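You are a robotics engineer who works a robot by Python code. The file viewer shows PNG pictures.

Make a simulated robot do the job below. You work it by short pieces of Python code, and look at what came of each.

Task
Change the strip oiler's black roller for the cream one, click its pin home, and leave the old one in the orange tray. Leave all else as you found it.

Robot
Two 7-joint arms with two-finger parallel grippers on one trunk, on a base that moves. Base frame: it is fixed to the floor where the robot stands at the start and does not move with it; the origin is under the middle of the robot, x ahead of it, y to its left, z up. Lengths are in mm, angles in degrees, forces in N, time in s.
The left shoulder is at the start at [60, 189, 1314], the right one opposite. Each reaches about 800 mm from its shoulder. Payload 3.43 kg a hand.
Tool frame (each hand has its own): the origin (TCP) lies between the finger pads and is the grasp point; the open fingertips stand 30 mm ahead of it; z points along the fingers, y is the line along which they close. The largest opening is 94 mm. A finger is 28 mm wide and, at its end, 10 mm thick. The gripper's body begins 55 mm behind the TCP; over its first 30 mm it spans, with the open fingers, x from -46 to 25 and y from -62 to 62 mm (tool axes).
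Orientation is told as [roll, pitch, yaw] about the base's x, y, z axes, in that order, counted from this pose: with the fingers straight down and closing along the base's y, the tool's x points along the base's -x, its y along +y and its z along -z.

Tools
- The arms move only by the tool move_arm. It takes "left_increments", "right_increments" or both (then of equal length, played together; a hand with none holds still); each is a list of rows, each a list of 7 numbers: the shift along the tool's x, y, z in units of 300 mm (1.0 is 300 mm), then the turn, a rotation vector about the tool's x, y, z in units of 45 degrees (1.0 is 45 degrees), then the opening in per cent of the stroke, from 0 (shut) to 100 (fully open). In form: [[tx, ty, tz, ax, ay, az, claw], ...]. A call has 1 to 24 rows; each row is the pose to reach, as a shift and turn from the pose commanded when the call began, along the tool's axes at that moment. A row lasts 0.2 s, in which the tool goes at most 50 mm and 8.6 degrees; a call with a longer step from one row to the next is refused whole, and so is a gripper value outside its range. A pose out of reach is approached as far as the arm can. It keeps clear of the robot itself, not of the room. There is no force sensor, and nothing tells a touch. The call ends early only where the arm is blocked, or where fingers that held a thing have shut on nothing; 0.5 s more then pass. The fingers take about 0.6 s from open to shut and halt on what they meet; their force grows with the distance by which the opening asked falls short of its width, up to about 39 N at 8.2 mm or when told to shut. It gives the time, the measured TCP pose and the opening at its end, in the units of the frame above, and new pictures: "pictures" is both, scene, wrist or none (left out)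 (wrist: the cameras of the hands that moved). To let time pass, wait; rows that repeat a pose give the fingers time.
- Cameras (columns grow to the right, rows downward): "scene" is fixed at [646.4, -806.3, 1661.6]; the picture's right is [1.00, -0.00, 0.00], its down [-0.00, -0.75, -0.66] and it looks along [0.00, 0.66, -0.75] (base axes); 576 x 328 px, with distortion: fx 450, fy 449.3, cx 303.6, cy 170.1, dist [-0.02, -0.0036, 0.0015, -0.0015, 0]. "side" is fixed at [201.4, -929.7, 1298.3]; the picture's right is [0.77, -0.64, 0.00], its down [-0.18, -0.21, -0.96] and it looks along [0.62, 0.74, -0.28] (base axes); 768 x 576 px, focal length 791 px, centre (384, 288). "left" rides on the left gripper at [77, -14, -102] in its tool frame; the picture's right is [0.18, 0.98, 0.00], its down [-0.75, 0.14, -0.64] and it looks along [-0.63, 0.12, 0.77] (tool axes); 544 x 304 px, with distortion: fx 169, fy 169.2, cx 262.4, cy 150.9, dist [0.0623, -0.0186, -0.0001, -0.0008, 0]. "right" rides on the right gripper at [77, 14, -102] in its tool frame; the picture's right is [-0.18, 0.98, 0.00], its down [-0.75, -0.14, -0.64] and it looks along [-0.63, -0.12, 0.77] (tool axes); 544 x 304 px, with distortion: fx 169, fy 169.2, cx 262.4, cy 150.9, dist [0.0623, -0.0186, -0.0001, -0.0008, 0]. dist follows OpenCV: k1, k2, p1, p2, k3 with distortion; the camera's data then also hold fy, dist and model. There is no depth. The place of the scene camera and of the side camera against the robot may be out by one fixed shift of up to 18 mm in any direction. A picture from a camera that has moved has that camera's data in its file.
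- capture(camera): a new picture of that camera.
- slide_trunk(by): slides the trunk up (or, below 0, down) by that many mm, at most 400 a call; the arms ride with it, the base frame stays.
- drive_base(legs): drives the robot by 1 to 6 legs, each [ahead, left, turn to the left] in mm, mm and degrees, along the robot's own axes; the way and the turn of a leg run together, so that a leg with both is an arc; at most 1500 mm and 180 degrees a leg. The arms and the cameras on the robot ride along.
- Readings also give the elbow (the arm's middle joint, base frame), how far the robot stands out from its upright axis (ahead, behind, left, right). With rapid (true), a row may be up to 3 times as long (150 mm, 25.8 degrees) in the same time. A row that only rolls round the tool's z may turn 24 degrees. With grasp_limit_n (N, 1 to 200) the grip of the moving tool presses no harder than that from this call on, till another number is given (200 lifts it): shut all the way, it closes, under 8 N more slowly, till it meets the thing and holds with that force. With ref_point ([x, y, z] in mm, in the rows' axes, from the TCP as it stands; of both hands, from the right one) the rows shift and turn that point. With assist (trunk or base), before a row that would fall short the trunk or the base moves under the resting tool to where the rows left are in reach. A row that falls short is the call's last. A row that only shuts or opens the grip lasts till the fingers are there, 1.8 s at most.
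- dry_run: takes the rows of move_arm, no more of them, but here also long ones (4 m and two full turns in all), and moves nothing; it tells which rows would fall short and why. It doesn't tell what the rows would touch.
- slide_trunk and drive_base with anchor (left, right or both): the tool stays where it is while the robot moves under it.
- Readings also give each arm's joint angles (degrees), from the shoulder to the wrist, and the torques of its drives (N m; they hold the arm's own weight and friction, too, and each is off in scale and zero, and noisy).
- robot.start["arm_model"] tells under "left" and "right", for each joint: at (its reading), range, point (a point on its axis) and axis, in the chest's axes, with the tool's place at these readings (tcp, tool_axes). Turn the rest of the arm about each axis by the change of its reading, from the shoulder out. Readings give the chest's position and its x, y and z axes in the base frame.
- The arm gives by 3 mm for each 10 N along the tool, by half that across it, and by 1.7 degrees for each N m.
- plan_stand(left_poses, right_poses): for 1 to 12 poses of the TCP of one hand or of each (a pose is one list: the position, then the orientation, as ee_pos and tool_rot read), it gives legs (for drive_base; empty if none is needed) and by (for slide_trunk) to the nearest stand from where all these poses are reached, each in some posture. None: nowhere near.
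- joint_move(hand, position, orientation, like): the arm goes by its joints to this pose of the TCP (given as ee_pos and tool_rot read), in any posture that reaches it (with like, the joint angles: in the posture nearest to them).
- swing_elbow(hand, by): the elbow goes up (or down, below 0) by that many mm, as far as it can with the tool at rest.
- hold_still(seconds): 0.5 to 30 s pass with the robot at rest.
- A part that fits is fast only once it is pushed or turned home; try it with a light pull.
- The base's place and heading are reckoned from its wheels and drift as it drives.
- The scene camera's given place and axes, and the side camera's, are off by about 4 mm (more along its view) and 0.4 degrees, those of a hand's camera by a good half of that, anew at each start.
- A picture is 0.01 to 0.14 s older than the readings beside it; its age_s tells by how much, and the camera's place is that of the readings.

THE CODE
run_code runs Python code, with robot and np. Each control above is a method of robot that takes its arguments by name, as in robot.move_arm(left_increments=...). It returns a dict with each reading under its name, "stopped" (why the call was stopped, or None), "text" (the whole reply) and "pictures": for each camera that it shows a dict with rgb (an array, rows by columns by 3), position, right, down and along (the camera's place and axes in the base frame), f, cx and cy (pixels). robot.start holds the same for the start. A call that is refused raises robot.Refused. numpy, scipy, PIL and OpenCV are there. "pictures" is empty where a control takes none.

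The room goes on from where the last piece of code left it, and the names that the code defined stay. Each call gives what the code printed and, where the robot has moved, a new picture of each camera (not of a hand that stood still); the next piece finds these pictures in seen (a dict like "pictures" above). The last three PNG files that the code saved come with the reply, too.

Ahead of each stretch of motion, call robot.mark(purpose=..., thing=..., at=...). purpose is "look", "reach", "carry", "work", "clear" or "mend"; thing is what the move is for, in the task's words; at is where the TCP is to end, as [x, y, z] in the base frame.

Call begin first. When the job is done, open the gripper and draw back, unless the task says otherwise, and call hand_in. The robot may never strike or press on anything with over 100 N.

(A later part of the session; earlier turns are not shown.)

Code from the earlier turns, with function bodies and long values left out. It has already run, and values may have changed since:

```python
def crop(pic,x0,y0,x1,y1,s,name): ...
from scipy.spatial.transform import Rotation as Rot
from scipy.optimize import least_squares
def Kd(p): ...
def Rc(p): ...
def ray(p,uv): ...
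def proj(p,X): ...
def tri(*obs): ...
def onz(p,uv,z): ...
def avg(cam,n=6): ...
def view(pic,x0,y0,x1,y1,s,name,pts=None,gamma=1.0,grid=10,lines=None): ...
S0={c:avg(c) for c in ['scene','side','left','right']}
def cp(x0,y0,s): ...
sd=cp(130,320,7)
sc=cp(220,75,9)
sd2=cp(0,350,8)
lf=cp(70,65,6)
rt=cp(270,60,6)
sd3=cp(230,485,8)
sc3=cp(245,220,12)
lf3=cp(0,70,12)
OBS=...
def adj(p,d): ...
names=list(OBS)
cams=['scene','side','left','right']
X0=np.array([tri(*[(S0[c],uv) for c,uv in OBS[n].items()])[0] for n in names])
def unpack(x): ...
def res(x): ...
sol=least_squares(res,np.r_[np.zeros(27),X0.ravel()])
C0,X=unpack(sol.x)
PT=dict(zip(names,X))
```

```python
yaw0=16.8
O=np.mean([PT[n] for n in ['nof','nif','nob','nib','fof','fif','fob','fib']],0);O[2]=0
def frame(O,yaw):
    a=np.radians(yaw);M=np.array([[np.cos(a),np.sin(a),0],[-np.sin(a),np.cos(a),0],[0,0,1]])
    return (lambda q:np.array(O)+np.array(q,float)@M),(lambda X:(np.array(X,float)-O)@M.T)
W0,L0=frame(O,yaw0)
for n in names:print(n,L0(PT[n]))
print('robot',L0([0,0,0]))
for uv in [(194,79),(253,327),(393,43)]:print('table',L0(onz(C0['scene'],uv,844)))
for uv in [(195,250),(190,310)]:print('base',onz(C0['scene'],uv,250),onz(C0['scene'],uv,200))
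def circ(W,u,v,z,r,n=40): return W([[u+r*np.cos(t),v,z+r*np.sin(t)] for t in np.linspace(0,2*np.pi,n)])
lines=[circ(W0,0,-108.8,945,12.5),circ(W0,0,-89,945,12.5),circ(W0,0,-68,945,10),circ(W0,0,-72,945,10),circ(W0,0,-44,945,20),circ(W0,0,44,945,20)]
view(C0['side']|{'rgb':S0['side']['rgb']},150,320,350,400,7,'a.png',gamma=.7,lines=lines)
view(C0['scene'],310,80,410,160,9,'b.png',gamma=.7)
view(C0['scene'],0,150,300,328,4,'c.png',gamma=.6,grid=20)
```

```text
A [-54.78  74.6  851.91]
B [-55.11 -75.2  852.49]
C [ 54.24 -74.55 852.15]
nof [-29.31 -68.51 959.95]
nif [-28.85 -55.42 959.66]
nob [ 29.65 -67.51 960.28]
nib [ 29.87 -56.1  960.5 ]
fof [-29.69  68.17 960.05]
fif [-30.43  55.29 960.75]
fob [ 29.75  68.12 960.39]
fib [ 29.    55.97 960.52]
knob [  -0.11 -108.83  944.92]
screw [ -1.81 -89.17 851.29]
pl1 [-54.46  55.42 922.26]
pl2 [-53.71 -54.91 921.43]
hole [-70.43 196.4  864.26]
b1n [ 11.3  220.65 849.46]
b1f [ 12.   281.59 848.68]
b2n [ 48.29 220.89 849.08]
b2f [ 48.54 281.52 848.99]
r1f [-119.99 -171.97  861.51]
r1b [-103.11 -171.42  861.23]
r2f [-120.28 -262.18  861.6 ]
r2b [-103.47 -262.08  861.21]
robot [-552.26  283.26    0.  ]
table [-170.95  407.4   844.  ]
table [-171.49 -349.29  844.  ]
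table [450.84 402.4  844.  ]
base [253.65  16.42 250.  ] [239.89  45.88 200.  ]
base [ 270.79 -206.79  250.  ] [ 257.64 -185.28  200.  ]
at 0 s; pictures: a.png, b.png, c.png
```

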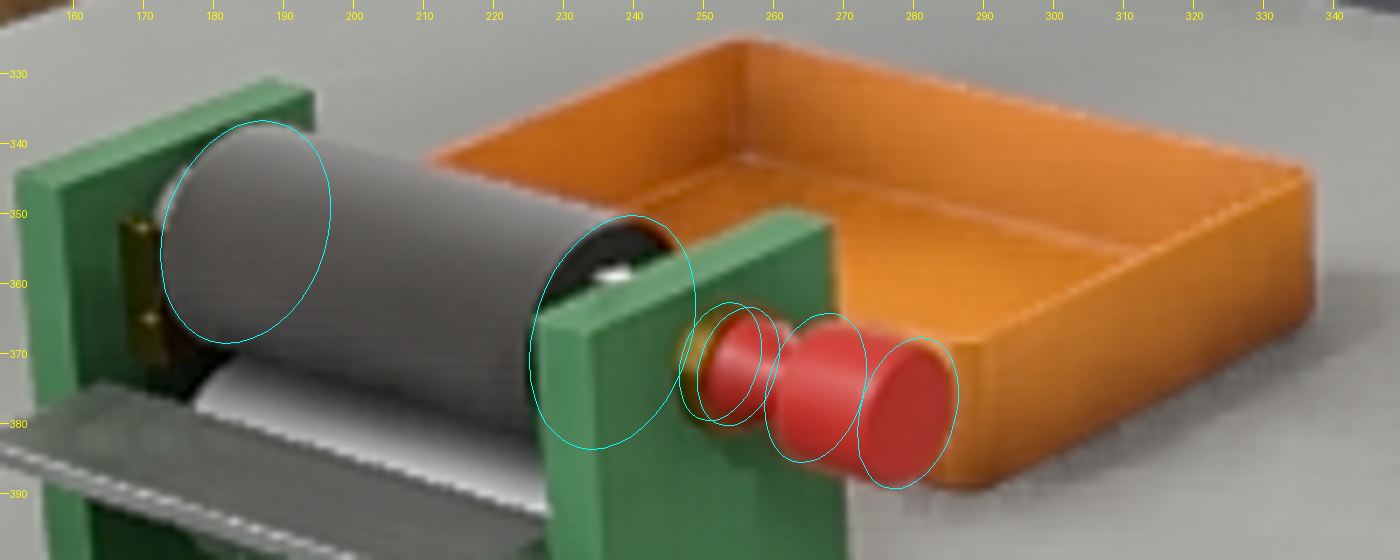

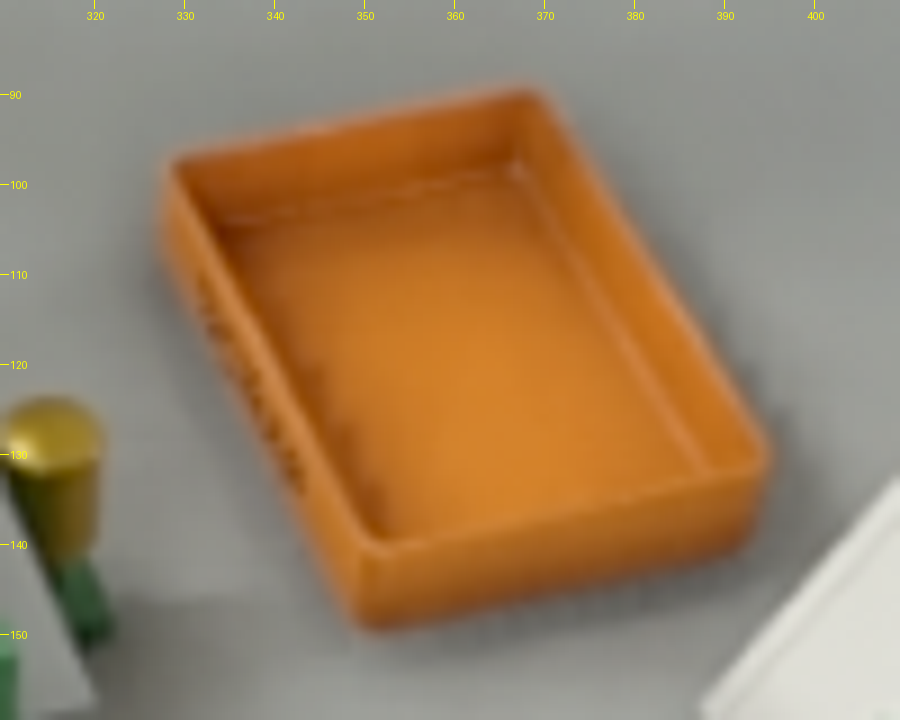

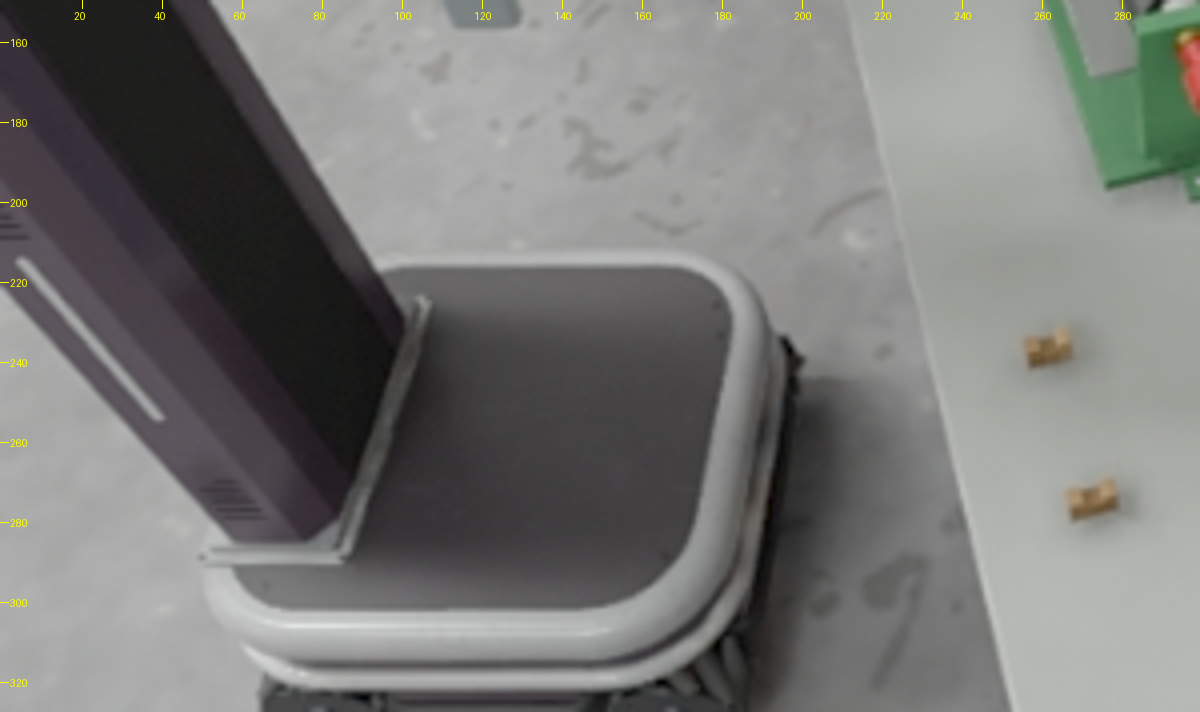

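```python
a=cp(150,320,7);b=cp(310,80,9)
TR=[tri((C0['side'],a(*s)),(C0['scene'],b(*c))) for s,c in [((425,158),(170,160)),((742,38),(535,90)),((1312,170),(770,462)),((975,342),(375,548))]]
for t in TR:print(L0(t[0]),t[1])
print('tray centre',L0(np.mean([t[0] for t in TR],0)))
print('card',L0(tri((C0['side'],(352,381)),(C0['scene'],(388,158)))[0]),L0(tri((C0['side'],(410,186)),(C0['scene'],(475,59)))[0]),L0(tri((C0['side'],(641,461)),(C0['scene'],(474,323)))[0]))
R0=np.diag([-1.,1,-1])
def RM(rpy): return Rot.from_euler('xyz',rpy,degrees=True).as_matrix()@R0
def RPY(R): return Rot.from_matrix(R@R0.T).as_euler('xyz',degrees=True)
AM=robot.start['arm_model']
def fk(h,q):
    m=AM[h];R=np.eye(3);t=np.zeros(3);pts=[]
    for i in range(7):
        p=np.array(m['point'][i]);ax=np.array(m['axis'][i]);ax=ax/np.linalg.norm(ax)
        pts.append(R@p+t)
        Ri=Rot.from_rotvec(ax*np.radians(q[i]-m['at'][i])).as_matrix()
        t=t+R@(p-Ri@p);R=R@Ri
    return R@np.array(m['tcp'])+t,R@np.array(m['tool_axes']).T,pts
def ik(h,p,R,q0=None):
    m=AM[h];q0=np.array(m['at'] if q0 is None else q0,float);rg=np.array(m['range'])
    def f(q):
        a,b,_=fk(h,q);return np.r_[a-p,200*Rot.from_matrix(b@R.T).as_rotvec(),.01*(q-q0)]
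    s=least_squares(f,np.clip(q0,rg[:,0]+.1,rg[:,1]-.1),bounds=(rg[:,0],rg[:,1]));return s.x.round(0),np.linalg.norm(s.fun[:6]).round(1)
for su,sv,cz in [(-420,0,1314),(-420,0,1150),(-420,0,1100)]:
    print(su,sv,cz)
    for h,q,y in [('left',(0,0,958),-90),('left',(-70,250,877),-90),('left',(205,110,880),-90),('left',(205,110,1000),-90),('left',(0,0,1040),-90),('right',(0,-100,955),90),('right',(0,-270,955),90),('right',(0,-100,955),-90)]:
        print(h,q,ik(h,np.array(q)-[su,sv,cz],RM([0,0,y])))
pz=lambda q,y:list(W0(q))+[0,0,yaw0+y]
print(robot.plan_stand(left_poses=[pz((0,0,958),-90),pz((-70,250,877),-90),pz((205,110,880),-90)],right_poses=[pz((0,-100,955),90),pz((0,-270,955),90)])['text'])
```

```text
[151.44 160.32 891.2 ] [2.6, 2.6]
[270.16 175.04 879.7 ] [0.4, 0.4]
[270.52  10.51 879.4 ] [0.9, 0.9]
[156.3   11.05 878.7 ] [0.3, 0.3]
tray centre [212.11  89.23 882.25]
card [235.19 -40.45 843.6 ] [ 382.96  -49.55 1109.2 ] [ 217.51 -464.02  846.3 ]
-420 0 1314
left (0, 0, 958) (array([-28.,  54.,  23.,  85.,   0.,  18., -62.]), np.float64(0.0))
left (-70, 250, 877) (array([  12.,   58.,   36.,   92.,    0.,   -6., -102.]), np.float64(0.0))
left (205, 110, 880) (array([ -8., 111., -12.,  23.,  -0.,  55., -82.]), np.float64(16.6))
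left (205, 110, 1000) (array([ -8.,  88., -12.,  48.,  -0.,  55., -82.]), np.float64(5.0))
left (0, 0, 1040) (array([-28.,  42.,  21.,  92.,   0.,  25., -62.]), np.float64(0.0))
right (0, -100, 955) (array([-14.,  52.,  23.,  94.,   0.,  11., -76.]), np.float64(0.0))
right (0, -270, 955) (array([  13.,   52.,   23.,   94.,    0.,   10., -103.]), np.float64(0.0))
right (0, -100, 955) (array([-14.,  52.,  23.,  94.,   0.,  11., 103.]), np.float64(0.0))
-420 0 1150
left (0, 0, 958) (array([-28.,  31.,  18.,  96.,   0.,  35., -62.]), np.float64(0.0))
left (-70, 250, 877) (array([  12.,   27.,   32.,  113.,   -0.,    8., -101.]), np.float64(0.0))
left (205, 110, 880) (array([ -8.,  81., -12.,  55.,  -0.,  55., -82.]), np.float64(7.2))
left (205, 110, 1000) (array([ -8.,  63., -12.,  68.,  -0.,  55., -82.]), np.float64(24.9))
left (0, 0, 1040) (array([-28.,  24.,  13.,  96.,   0.,  47., -62.]), np.float64(0.0))
right (0, -100, 955) (array([-14.,  28.,  17., 106.,   0.,  29., -76.]), np.float64(0.0))
right (0, -270, 955) (array([  13.,   28.,   17.,  107.,    0.,   29., -103.]), np.float64(0.0))
right (0, -100, 955) (array([-14.,  28.,  17., 106.,   0.,  29., 104.]), np.float64(0.0))
-420 0 1100
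left (0, 0, 958) (array([-28.,  26.,  15.,  97.,   0.,  42., -62.]), np.float64(0.0))
left (-70, 250, 877) (array([  12.,   19.,   29.,  117.,   -0.,   16., -102.]), np.float64(0.0))
left (205, 110, 880) (array([ -8.,  73., -12.,  61.,  -0.,  55., -82.]), np.float64(12.7))
left (205, 110, 1000) (array([ -8.,  56., -12.,  72.,  -0.,  55., -82.]), np.float64(36.3))
left (0, 0, 1040) (array([-28.,  24.,   3.,  98.,   0.,  55., -62.]), np.float64(0.0))
right (0, -100, 955) (array([-14.,  23.,  14., 107.,   0.,  37., -76.]), np.float64(0.0))
right (0, -270, 955) (array([  13.,   22.,   14.,  107.,    0.,   37., -103.]), np.float64(0.0))
right (0, -100, 955) (array([-14.,  23.,  14., 107.,   0.,  37., 104.]), np.float64(0.0))
legs: [[300.0, -75.0, 0.0]]
by: 0.0
at 0 s; pictures: scene, side
```

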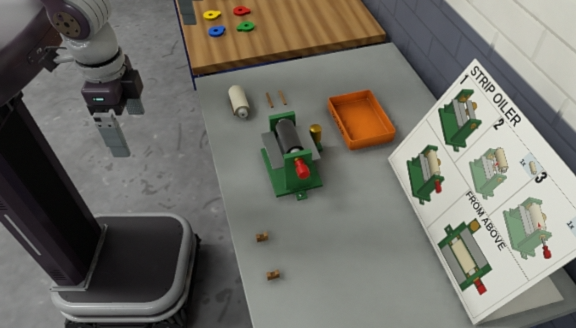

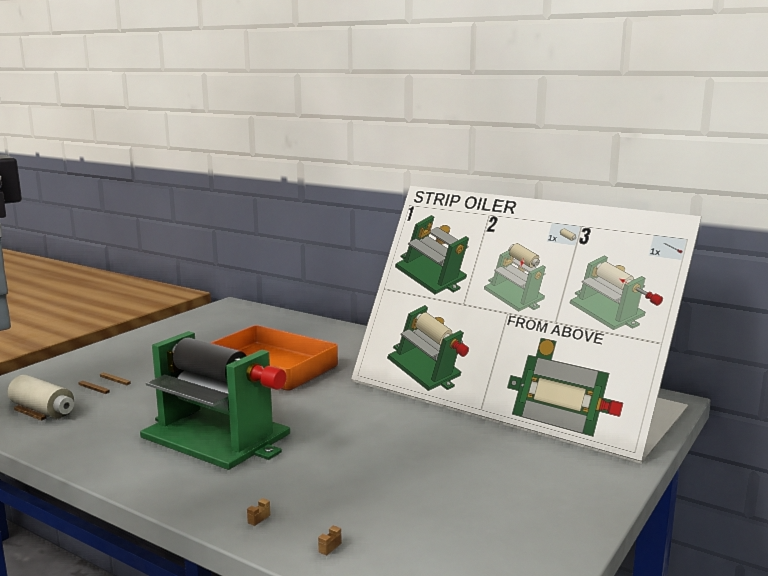

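```python
tgt=W0([-390,0,0])[:2]-np.array([-0.9,-2.0])
th=np.radians(16.9);c,s=np.cos(th/2),np.sin(th/2)
leg=np.array([[c,s],[-s,c]])@tgt*(th/2)/np.sin(th/2)
robot.mark(purpose='reach',thing="strip oiler's pin",at=W0([-55,-243,1128]).round().tolist())
last=robot.drive_base(legs=[[float(leg[0]),float(leg[1]),16.9]])
print(last['text'])
print(L0(list(last['robot x, y, heading'][:2])+[0]))
```

```text
time: 2.3
left_ee_pos: [571.7, 19.4, 1147.8]
left_tool_rot: [-0.1, 0.0, 16.7]
left_gripper_width: 93.9
left_joint angles: [-10.4, 16.9, 21.0, 111.9, 0.0, 30.3, 10.4]
left_joint torques: [0.09, -9.25, -6.6, -4.56, 0.0, -0.21, 0.03]
left_elbow: [407.3, -0.6, 1569.7]
right_ee_pos: [620.8, -354.2, 1128.5]
right_tool_rot: [0.0, 0.0, 16.8]
right_gripper_width: 93.9
right_joint angles: [11.3, 13.1, 22.1, 125.5, 0.1, 19.4, -11.4]
right_joint torques: [0.63, -8.16, -6.5, -3.32, 0.04, 0.1, 0.0]
right_elbow: [501.0, -367.4, 1579.3]
trunk travel left (down, up): [-886.0, 104.0]
robot x, y, heading: [234.5, -217.2, 16.6]
stands out: [440.0, 243.0, 267.0, 304.0]
chest position: [232.6, -214.8, 1313.0]
chest axes: [[0.9578, 0.2875, 0.0002], [-0.2875, 0.9578, -0.0013], [-0.0006, 0.0012, 1.0]]
[-390.55    7.55    0.  ]
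at 2 s; pictures: scene, right, left, side
```

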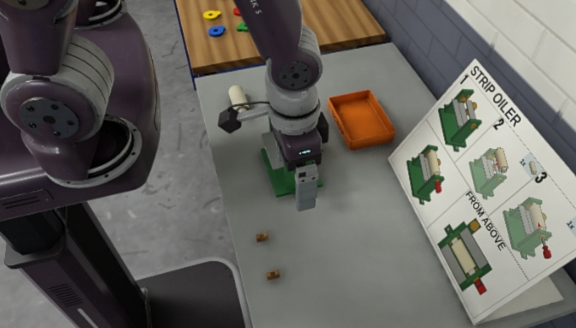

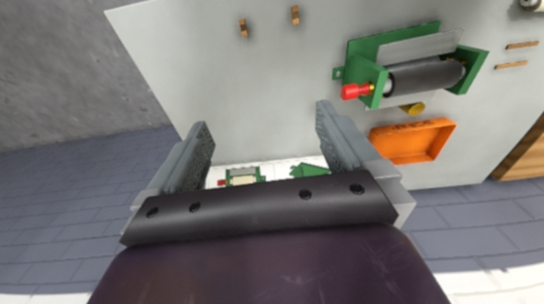

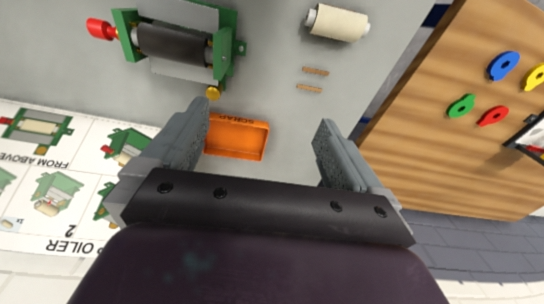

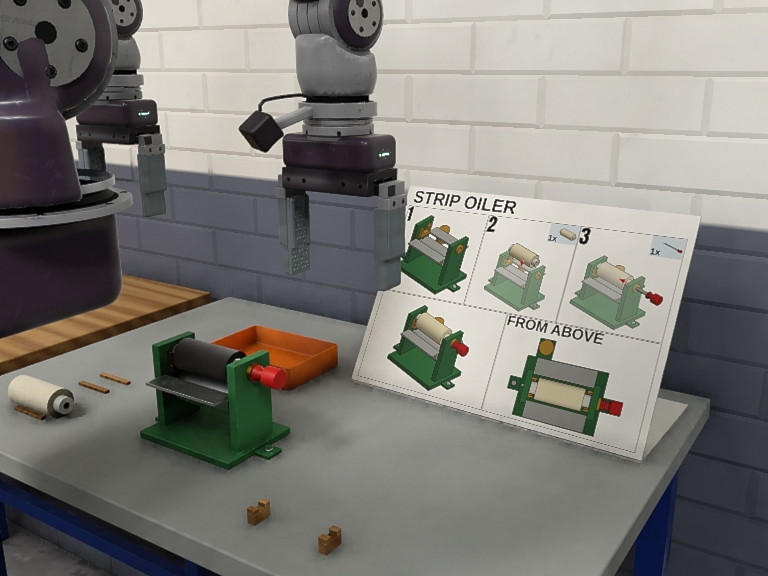

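```python
S1={c:avg(c) for c in cams}
def box(W,u0,u1,v0,v1,z0,z1):
    L=[]
    def seg(a,b): return W(np.linspace(a,b,6))
    for z in (z0,z1):
        c=[(u0,v0,z),(u1,v0,z),(u1,v1,z),(u0,v1,z)]
        L+=[seg(c[i],c[(i+1)%4]) for i in range(4)]
    for u in(u0,u1):
        for v in(v0,v1):L.append(seg((u,v,z0),(u,v,z1)))
    return L
def model(W,pin=True):
    L=box(W,-55,55,-75,75,844,852)+box(W,-29.6,29.6,-68,-56,852,960.3)+box(W,-29.6,29.6,56,68,852,960.3)
    if pin:L+=[circ(W,0,-109,944.6,12),circ(W,0,-90,944.6,12),circ(W,0,-72,944.6,10)]
    return L
view(S1['left'],70,0,260,110,7,'a.png',gamma=.7,lines=model(W0))
view(S1['right'],320,10,500,125,7,'b.png',gamma=.7,lines=model(W0))
def toolW(r,h):
    p=np.array(r[h+'_ee_pos']);R=RM(r[h+'_tool_rot']);return lambda q:p+np.array(q,float)@R.T
def fingers(r,h):
    w=r[h+'_gripper_width']/2;T=toolW(r,h)
    return box(T,-14,14,w,w+10,0,30)+box(T,-14,14,-w-10,-w,0,30)
view(C0['side']|{'rgb':S1['side']['rgb']},265,190,420,305,8,'c.png',gamma=.7,lines=fingers(last,'right'))
R1=last
```

```text
at 2 s; pictures: a.png, b.png, c.png
```

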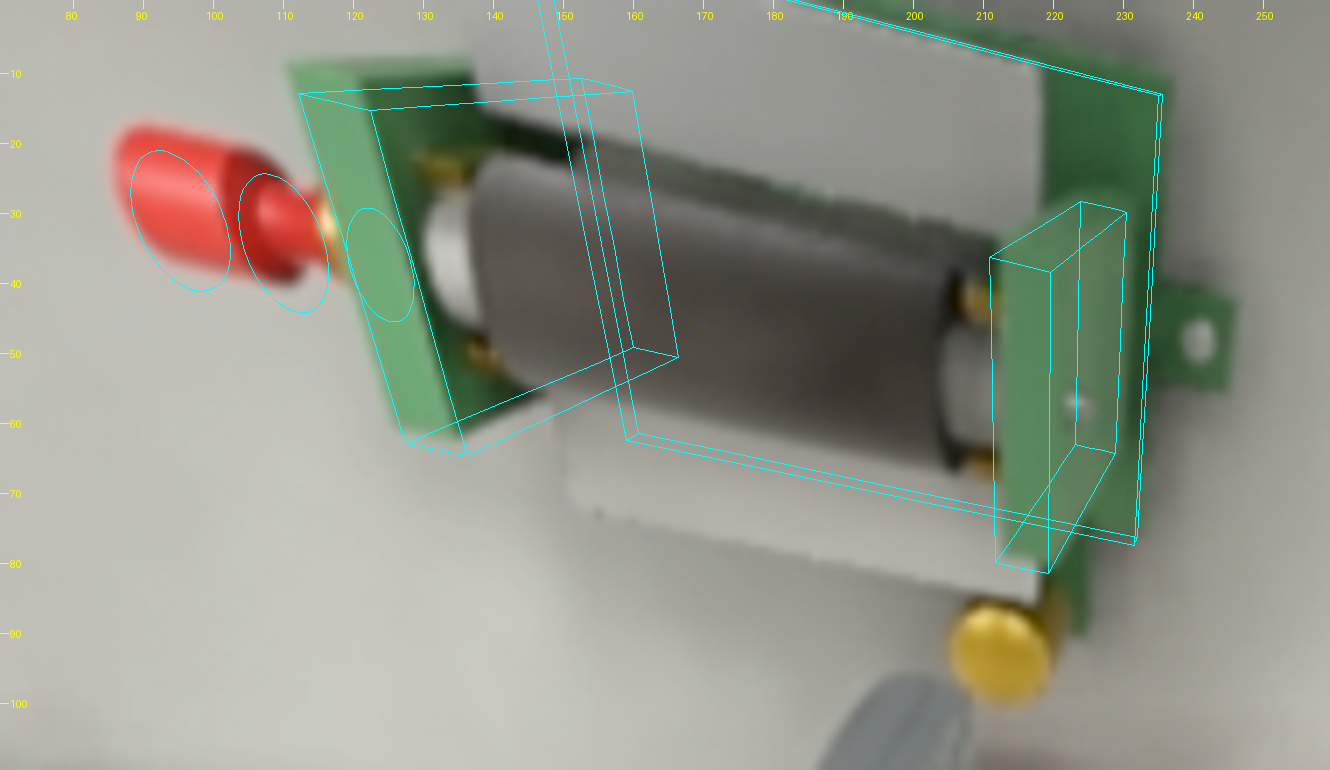

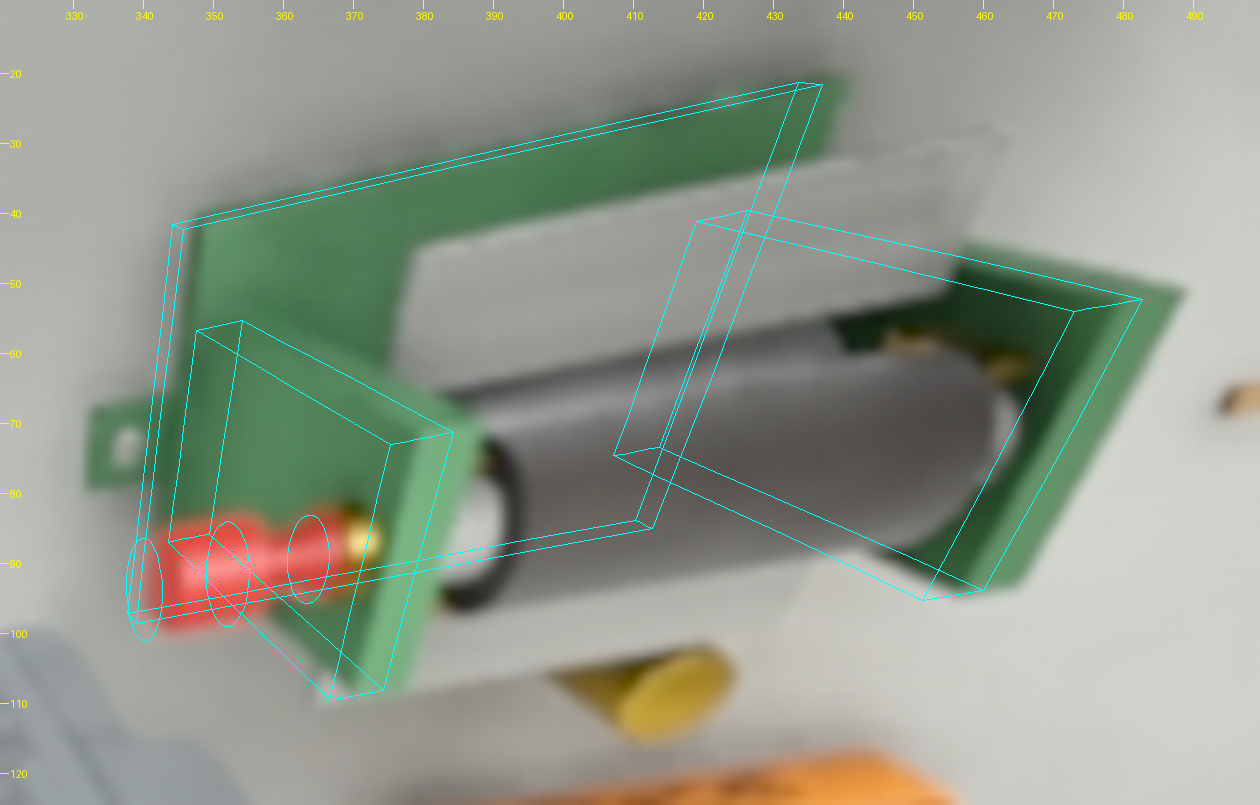

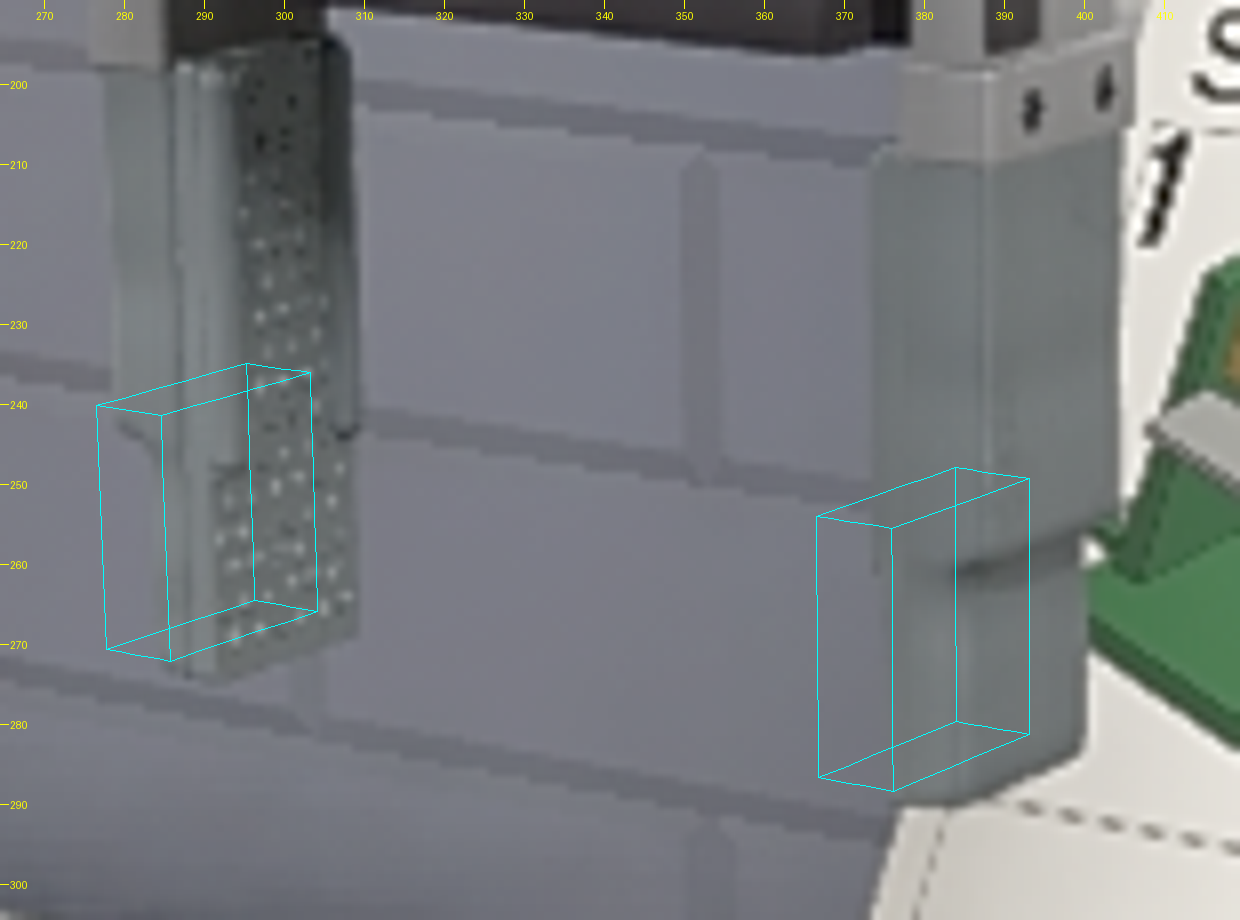

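```python
a=cp(70,0,7);b=cp(320,10,7)
MP={'A':(-55,75,852),'B':(-55,-75,852),'C':(55,-75,852),'nof':(-29.6,-68,960.3),'nif':(-29.6,-56,960.3),'nob':(29.6,-68,960.3),'nib':(29.6,-56,960.3),'fof':(-29.6,68,960.3),'fif':(-29.6,56,960.3),'fob':(29.6,68,960.3),'fib':(29.6,56,960.3)}
ob=[('left',n,a(*p)) for n,p in dict(nof=(287,63),nif=(358,72),nob=(398,430),nib=(458,440),fif=(1003,237),fib=(1002,553),A=(1175,77)).items()]+[('right',n,b(*p)) for n,p in dict(B=(203,213),A=(850,76),fof=(1188,290),fif=(1120,300),fob=(1020,586),nif=(483,420),nof=(422,432),nob=(352,699),nib=(405,692)).items()]
def f(x):
    W,_=frame(W0(x[:3]),yaw0+x[3]);return np.concatenate([proj(S1[c],W(MP[n]))[0]-uv for c,n,uv in ob])
s=least_squares(f,np.zeros(4));print(s.x,s.fun.round(1))
yaw1=yaw0+s.x[3];W1,L1=frame(W0(s.x[:3]),yaw1)

from scipy.interpolate import PchipInterpolator
CMD={h:[np.array(last[h+'_ee_pos'],float),RM(last[h+'_tool_rot']),100.] for h in('left','right')}
def rounded(P,rad):
    P=[np.array(p,float) for p in P];out=[P[0]]
    for i in range(1,len(P)-1):
        a,b=P[i-1]-P[i],P[i+1]-P[i];la,lb=np.linalg.norm(a),np.linalg.norm(b)
        ra=min(rad,la*(.9 if i==1 else .5));rb=min(rad,lb*(.9 if i==len(P)-2 else .5))
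        A,B=P[i]+a/la*ra,P[i]+b/lb*rb
        out+=[(1-t)**2*A+2*t*(1-t)*P[i]+t*t*B for t in np.linspace(0,1,15)]
    out.append(P[-1]);out=np.array(out)
    s=np.r_[0,np.cumsum(np.linalg.norm(np.diff(out,axis=0),axis=1)+1e-9)]
    return out,s
def ease(n):
    w=np.ones(n)
    if n>=4:w[0]=.5;w[-1]=.3;w[-2]=.7
    if n>=8:w[0]=.4;w[1]=.8
    return np.cumsum(w)/w.sum()
def nrows(h,pts,R=None,step=42,rad=50,**k):
    p0,Rr,g0=CMD[h];R=Rr if R is None else R
    _,s=rounded([p0]+list(pts),rad);ang=np.degrees(Rot.from_matrix(Rr.T@R).magnitude())
    for n in range(1,60):
        m=np.diff(np.r_[0,ease(n)]).max()
        if m*s[-1]<=step and m*ang<=8.3:return n
def rows(h,n,pts,R=None,w=None,rad=50,gspan=(0,.7),**k):
    p0,Rr,g0=CMD[h];R=Rr if R is None else R;g1=g0 if w is None else w/94*100
    Q,s=rounded([p0]+list(pts),rad);rv=Rot.from_matrix(Rr.T@R).as_rotvec();out=[]
    for t in ease(n):
        p=np.array([np.interp(t*s[-1],s,Q[:,i]) for i in range(3)])
        g=g0+(g1-g0)*np.clip((t-gspan[0])/(gspan[1]-gspan[0]),0,1)
        out.append([float(x) for x in np.r_[Rr.T@(p-p0)/300,np.degrees(rv*t)/45,np.clip(g,0,100)]])
    return out,[np.array(pts[-1],float),R,g1]
def report(r,hs):
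    print('t',r['time'],'stopped',r['stopped'])
    for h in hs:print(h,'loc',L1(r[h+'_ee_pos']),'cmd',L1(CMD[h][0]),'rot',r[h+'_tool_rot'],'w',r[h+'_gripper_width'],'q',r[h+'_joint angles'],'tau',r[h+'_joint torques'])
def go(left=None,right=None,dry=False,**kw):
    global last
    sp={h:s for h,s in(('left',left),('right',right)) if s}
    n=max(nrows(h,**s) for h,s in sp.items());args={};new={}
    for h,s in sp.items():args[h+'_increments'],new[h]=rows(h,n,**s)
    if dry:print(n,robot.dry_run(**args)['text']);return
    last=robot.move_arm(**args,**kw);CMD.update(new);report(last,sp)
    if last['stopped']:print(last['text'])
    return last
def grip(h,w,**kw):
    global last
    g=w/94*100;last=robot.move_arm(**{h+'_increments':[[0,0,0,0,0,0,g]]},**kw);CMD[h][2]=g;report(last,[h]);return last
RR=RM([0,0,yaw1+90]);RL=RM([0,0,yaw1-90])
spec=dict(left=dict(pts=[W1([0,60,1060])],R=RL,w=64),right=dict(pts=[W1([0,-115,1060]),W1([0,-102,1012])],R=RR,w=50))
go(**spec,dry=True)
```

```text
[-3.68  1.99  4.9  -0.48] [-0.2  0.7  0.2  2.  -0.5 -0.2 -0.1  0.3 -1.1  1.  -0.5  0.6 -1.1  0.9 -0.  -0.3  0.6 -1.   0.1 -0.7  0.  -0.5 -0.  -0.3  0.2 -0.7 -0.3 -0.6 -0.1
 -1.1  0.2 -1.3]
13 every row is in reach
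at 2 s; pictures: scene, side
```

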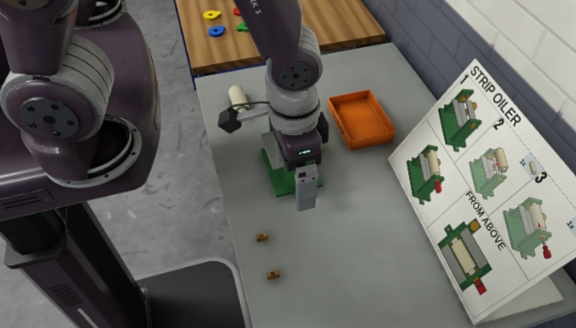

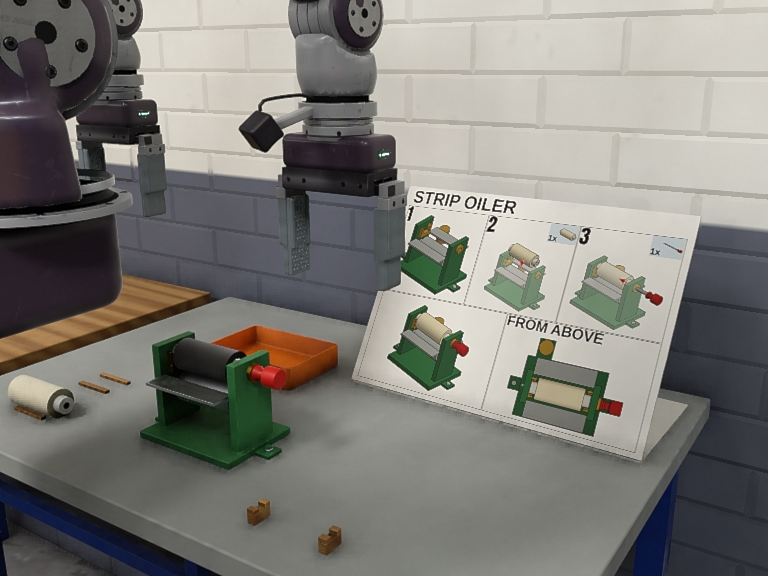

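```python
robot.mark(purpose='reach',thing="pin",at=W1([0,-102,1012]).round().tolist())
go(**spec);R2=last
S2={c:avg(c) for c in cams}
view(S2['left'],170,20,360,180,6,'a.png',gamma=.7,lines=model(W1))
view(S2['right'],170,20,360,180,6,'b.png',gamma=.7,lines=model(W1))
```

```text
t 6.1 stopped None
left loc [   0.77   57.62 1058.8 ] cmd [   0.   60. 1060.] rot [-0.2, 0.0, -73.5] w 64.1 q [-22.4, 29.7, 26.0, 104.0, 0.2, 20.3, -68.1] tau [0.54, -11.51, -6.58, -3.57, 0.01, -0.23, 0.03]
right loc [   0.38 -102.74 1012.  ] cmd [  -0. -102. 1012.] rot [0.3, -0.3, 106.1] w 50.2 q [-13.7, 36.5, 26.6, 105.9, 1.6, 11.1, -77.2] tau [0.2, -12.14, -7.08, -2.53, 0.03, 0.1, -0.05]
at 6 s; pictures: scene, right, left, side, a.png, b.png
```

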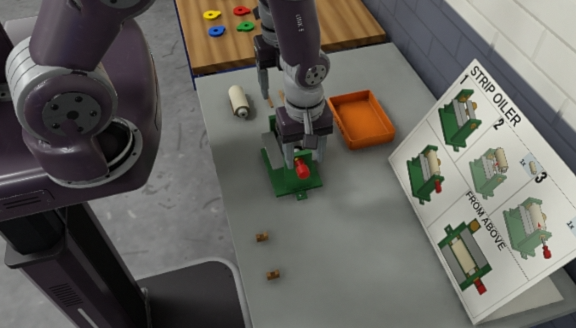

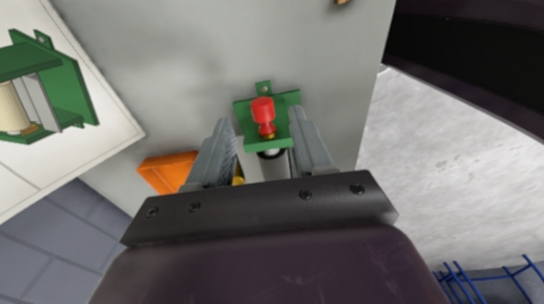

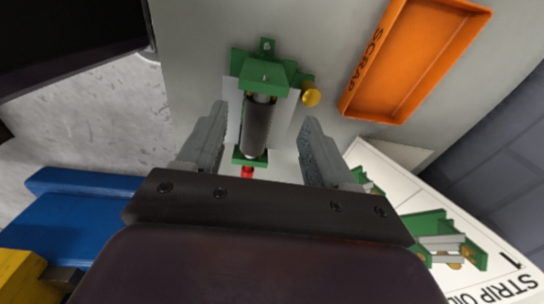

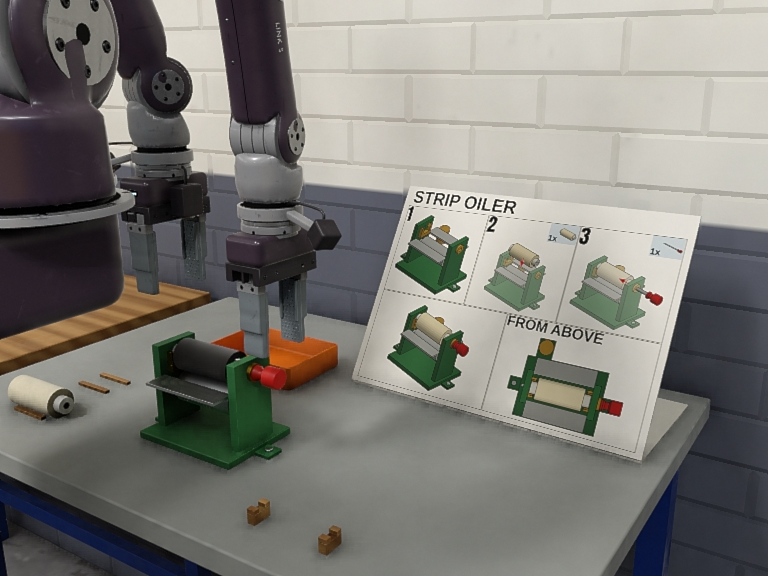

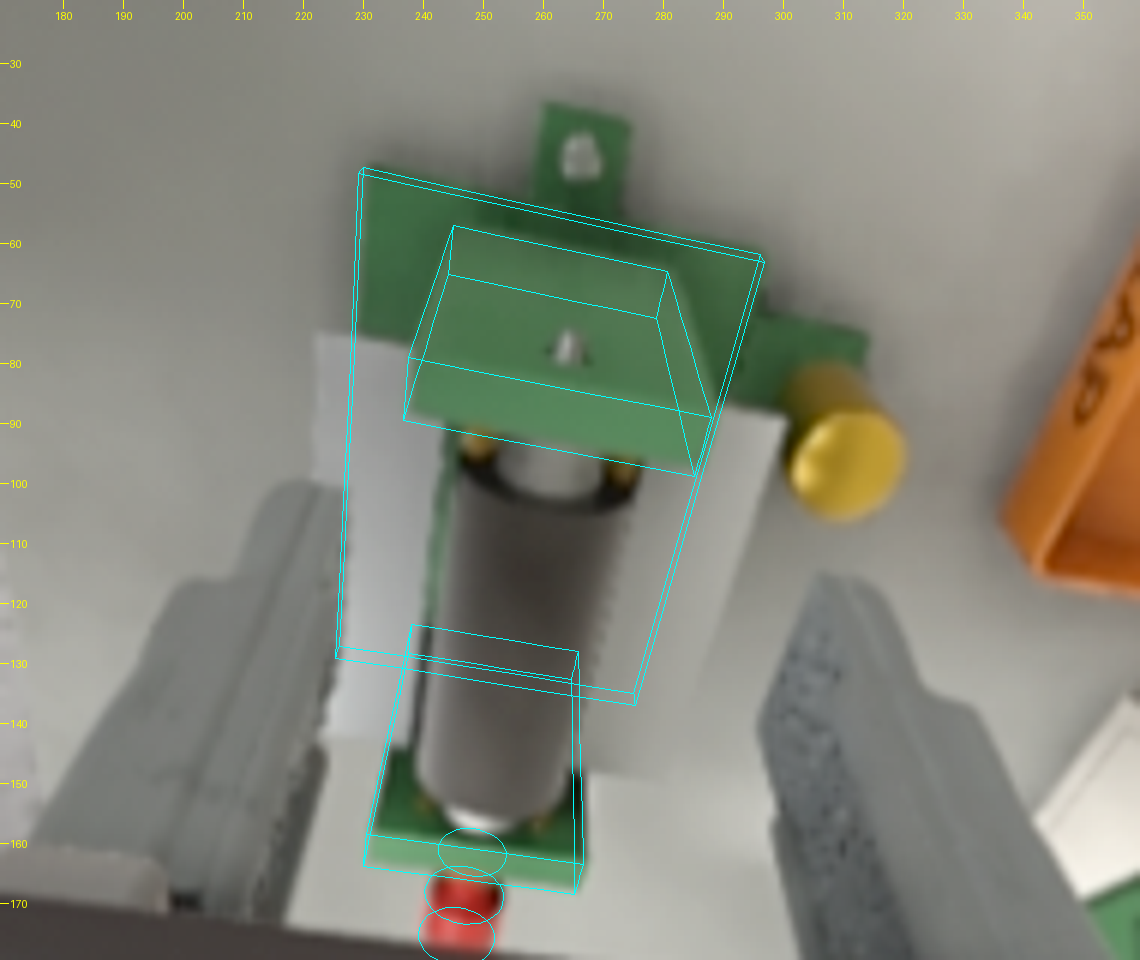

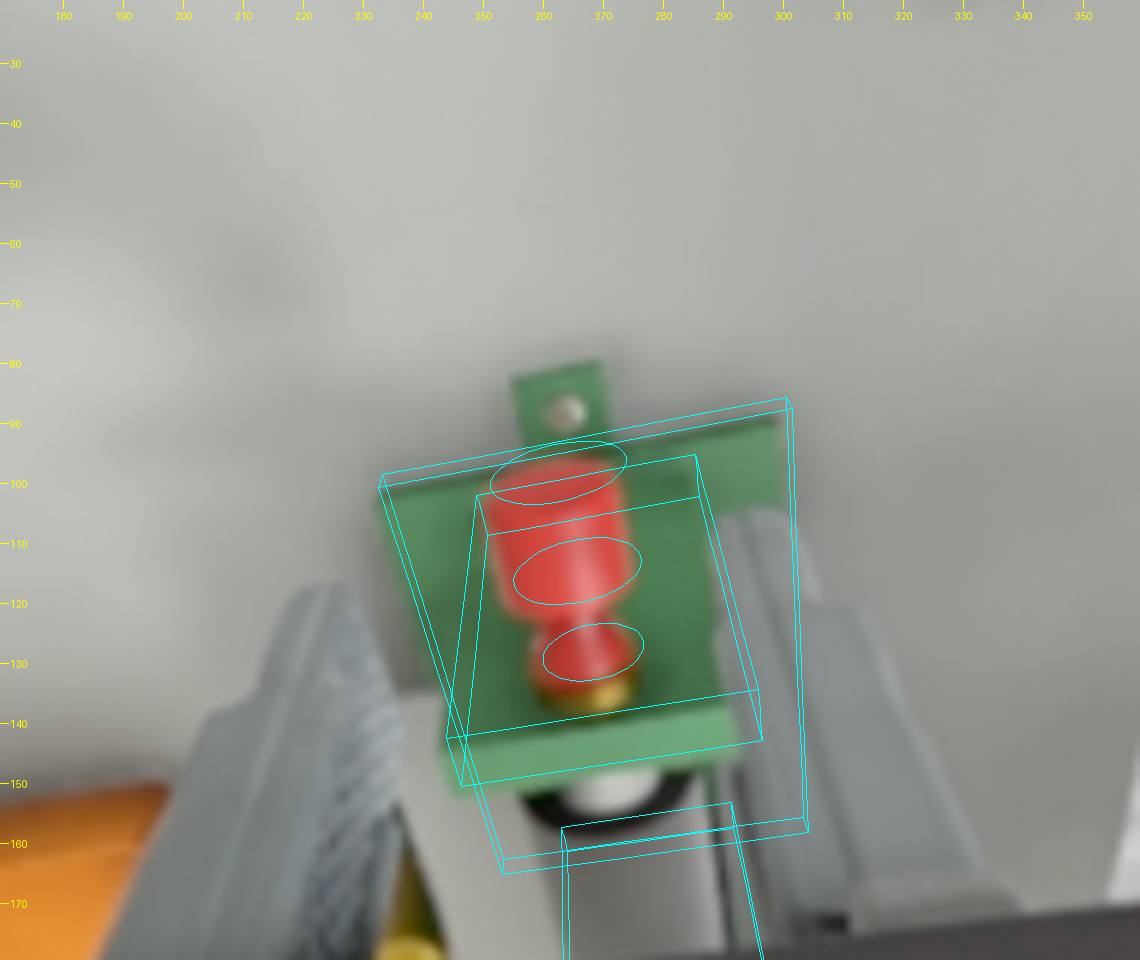

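```python
from scipy.ndimage import map_coordinates, gaussian_filter1d
# dims: base half u, half v, thickness; upright half u, outer v, inner v, top z
D0=np.array([55,75,8,29.6,68,56,960.3])
def boxes(D): return [(-D[0],D[0],-D[1],D[1],852-D[2],852),(-D[3],D[3],-D[4],-D[5],852,D[6]),(-D[3],D[3],D[5],D[4],852,D[6])]
def edges(D):
    E=[]
    for u0,u1,v0,v1,z0,z1 in boxes(D):
        for z in(z0,z1):
            c=[(u0,v0,z),(u1,v0,z),(u1,v1,z),(u0,v1,z)];E+=[(c[i],c[(i+1)%4]) for i in range(4)]
        E+=[((u,v,z0),(u,v,z1)) for u in(u0,u1) for v in(v0,v1)]
    return np.array(E,float)
OCC=[(-56,56,-56,56,917,923),(-21,21,-45,45,880,966),(-13,13,-110,-68.5,932,957),(-12,12,-100,-75.6,844,849),(-12,12,75.6,100,844,849),(55.5,90,25,60,844,915)]
def hit(o,p,b,e=0.):
    lo=np.array(b[0::2])+e;hi=np.array(b[1::2])-e;d=p-o+1e-12
    t0=(lo-o)/d;t1=(hi-o)/d;a=np.minimum(t0,t1).max();c=np.maximum(t0,t1).min();return a<c and a<1 and c>0
def mount(p,Rt,d):
    return adj(p,np.r_[Rt@d[:3],Rt@d[3:6]])
def find_edges(pic,W,L,D,rng=2.5):
    im=pic['rgb'].astype(float);o=L(pic['position']);out=[]
    for ei,(A,B) in enumerate(edges(D)):
        pa,pb=proj(pic,W([A,B]));ln=np.linalg.norm(pa-pb)
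        if ln<6 or ln>600:continue
        n=int(ln/3)
        for t in np.linspace(2.5/ln,1-2.5/ln,n):
            q=A+t*(B-A)
            if any(hit(o,q,b,.05) for b in boxes(D)) or any(hit(o,q,b) for b in OCC):continue
            uv,uv2=proj(pic,W([q,q+.01*(B-A)]));d=(uv2-uv);d/=np.linalg.norm(d);nn=np.array([-d[1],d[0]])
            if not(4<uv[0]<im.shape[1]-5 and 4<uv[1]<im.shape[0]-5):continue
            s=np.arange(-rng-2.5,rng+2.51,.1);P=uv+s[:,None]*nn
            c=np.array([map_coordinates(im[...,k],[P[:,1],P[:,0]],order=1) for k in range(3)]).T
            y=c@[.3,.59,.11];g=np.abs(gaussian_filter1d(y,6,order=1))*10;m=np.abs(s)<=rng
            i=np.argmax(g*m)
            if abs(s[i])>rng-.15 or g[i]<6:continue
            gr=lambda c:(c[1]-(c[0]+c[2])/2)/(c.sum()/3+10)
            if max(gr(c[i-20]),gr(c[i+20]))<.35:continue
            out.append((ei,t,P[i],nn))
    return out
VIEWS=[('left',S1['left'],RM(R1['left_tool_rot'])),('right',S1['right'],RM(R1['right_tool_rot'])),('left',S2['left'],RM(R2['left_tool_rot'])),('right',S2['right'],RM(R2['right_tool_rot'])),('side',C0['side'],None),('scene',C0['scene'],None)]
def tofr(p,L,W):
    q=dict(p);q['position']=W(L(p['position']))
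    for k in('right','down','along'):q[k]=W(L(p['position']+p[k]))-q['position']
    return q
def un(x):
    W,L=frame(W1(x[:3]),yaw1+x[3]);D=D0+x[4:11];cs=[]
    for i,(h,p,Rt) in enumerate(VIEWS):
        e=x[23+6*i:29+6*i]
        if Rt is None: cs.append(tofr(adj(p,e),L0,W))
        else: cs.append(adj(mount(p,Rt,x[11:17] if h=='left' else x[17:23]),e))
    return W,L,D,cs
def bundle(x,rngs=(4,2.5,1.5,1.2)):
    for rg in rngs:
        W,L,D,cs=un(x);EO=[find_edges(c,W,L,D,rg if v[2] is not None else min(rg,1.5)) for c,v in zip(cs,VIEWS)]
        EO=[[np.array(z) for z in zip(*e)] for e in EO]
        def f(x,split=False):
            W,L,D,cs=un(x);E=edges(D);r=[]
            for c,(ei,t,P,nn) in zip(cs,EO):
                q=E[ei,0]+t[:,None]*(E[ei,1]-E[ei,0]);e=((proj(c,W(q))-P)*nn).sum(1)
                r.append(e)
            if split:return r
            e=np.concatenate(r);k=.3*rg;e=np.sign(e)*np.sqrt(np.log1p((e/k)**2))*k/.6
            pr=[x[4:11]/1.,x[11:14]/1.7,x[14:17]/.2,x[17:20]/1.7,x[20:23]/.2]
            for i,v in enumerate(VIEWS):
                d=x[23+6*i:29+6*i];pr+=[d[:3]/(.3 if v[2] is not None else 5),d[3:]/(.07 if v[2] is not None else .3)]
            return np.concatenate([e]+pr)
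        s=least_squares(f,x);x=s.x
    print([(len(r),np.median(abs(r)).round(2)) for r in f(x,True)])
    sig=np.sqrt(np.diag(np.linalg.inv(s.jac.T@s.jac)))
    print('pose',x[:4],'+-',sig[:4],'D',D0+x[4:11],'mounts',x[11:17],x[17:23]);return x
XB=bundle(np.zeros(23+6*len(VIEWS)))
W2,L2,D2,CS=un(XB)
def model2(W,D,za=944.6): return sum([box(W,*b) for b in boxes(D)],[])+[circ(W,0,-109,za,12),circ(W,0,-90,za,12),circ(W,0,-72,za,10)]
view(CS[3],210,70,320,170,9,'a.png',gamma=.7,lines=model2(W2,D2)+fingers(R2,'right'))
view(CS[4]|{'rgb':S2['side']['rgb']},120,230,320,400,7,'b.png',gamma=.7,lines=model2(W2,D2)+fingers(R2,'right')+fingers(R2,'left'))
```

```text
[(106, np.float64(0.11)), (145, np.float64(0.14)), (104, np.float64(0.23)), (56, np.float64(0.11)), (271, np.float64(0.1)), (106, np.float64(0.18))]
pose [ 0.65  1.25  1.99 -0.  ] +- [0.44 0.41 1.43 0.15] D [ 55.28  75.18   7.57  29.69  67.89  55.94 959.29] mounts [-0.24 -0.42  0.36 -0.04 -0.17 -0.11] [ 0.48  1.42 -0.35 -0.07  0.08  0.11]
at 6 s; pictures: a.png, b.png
```

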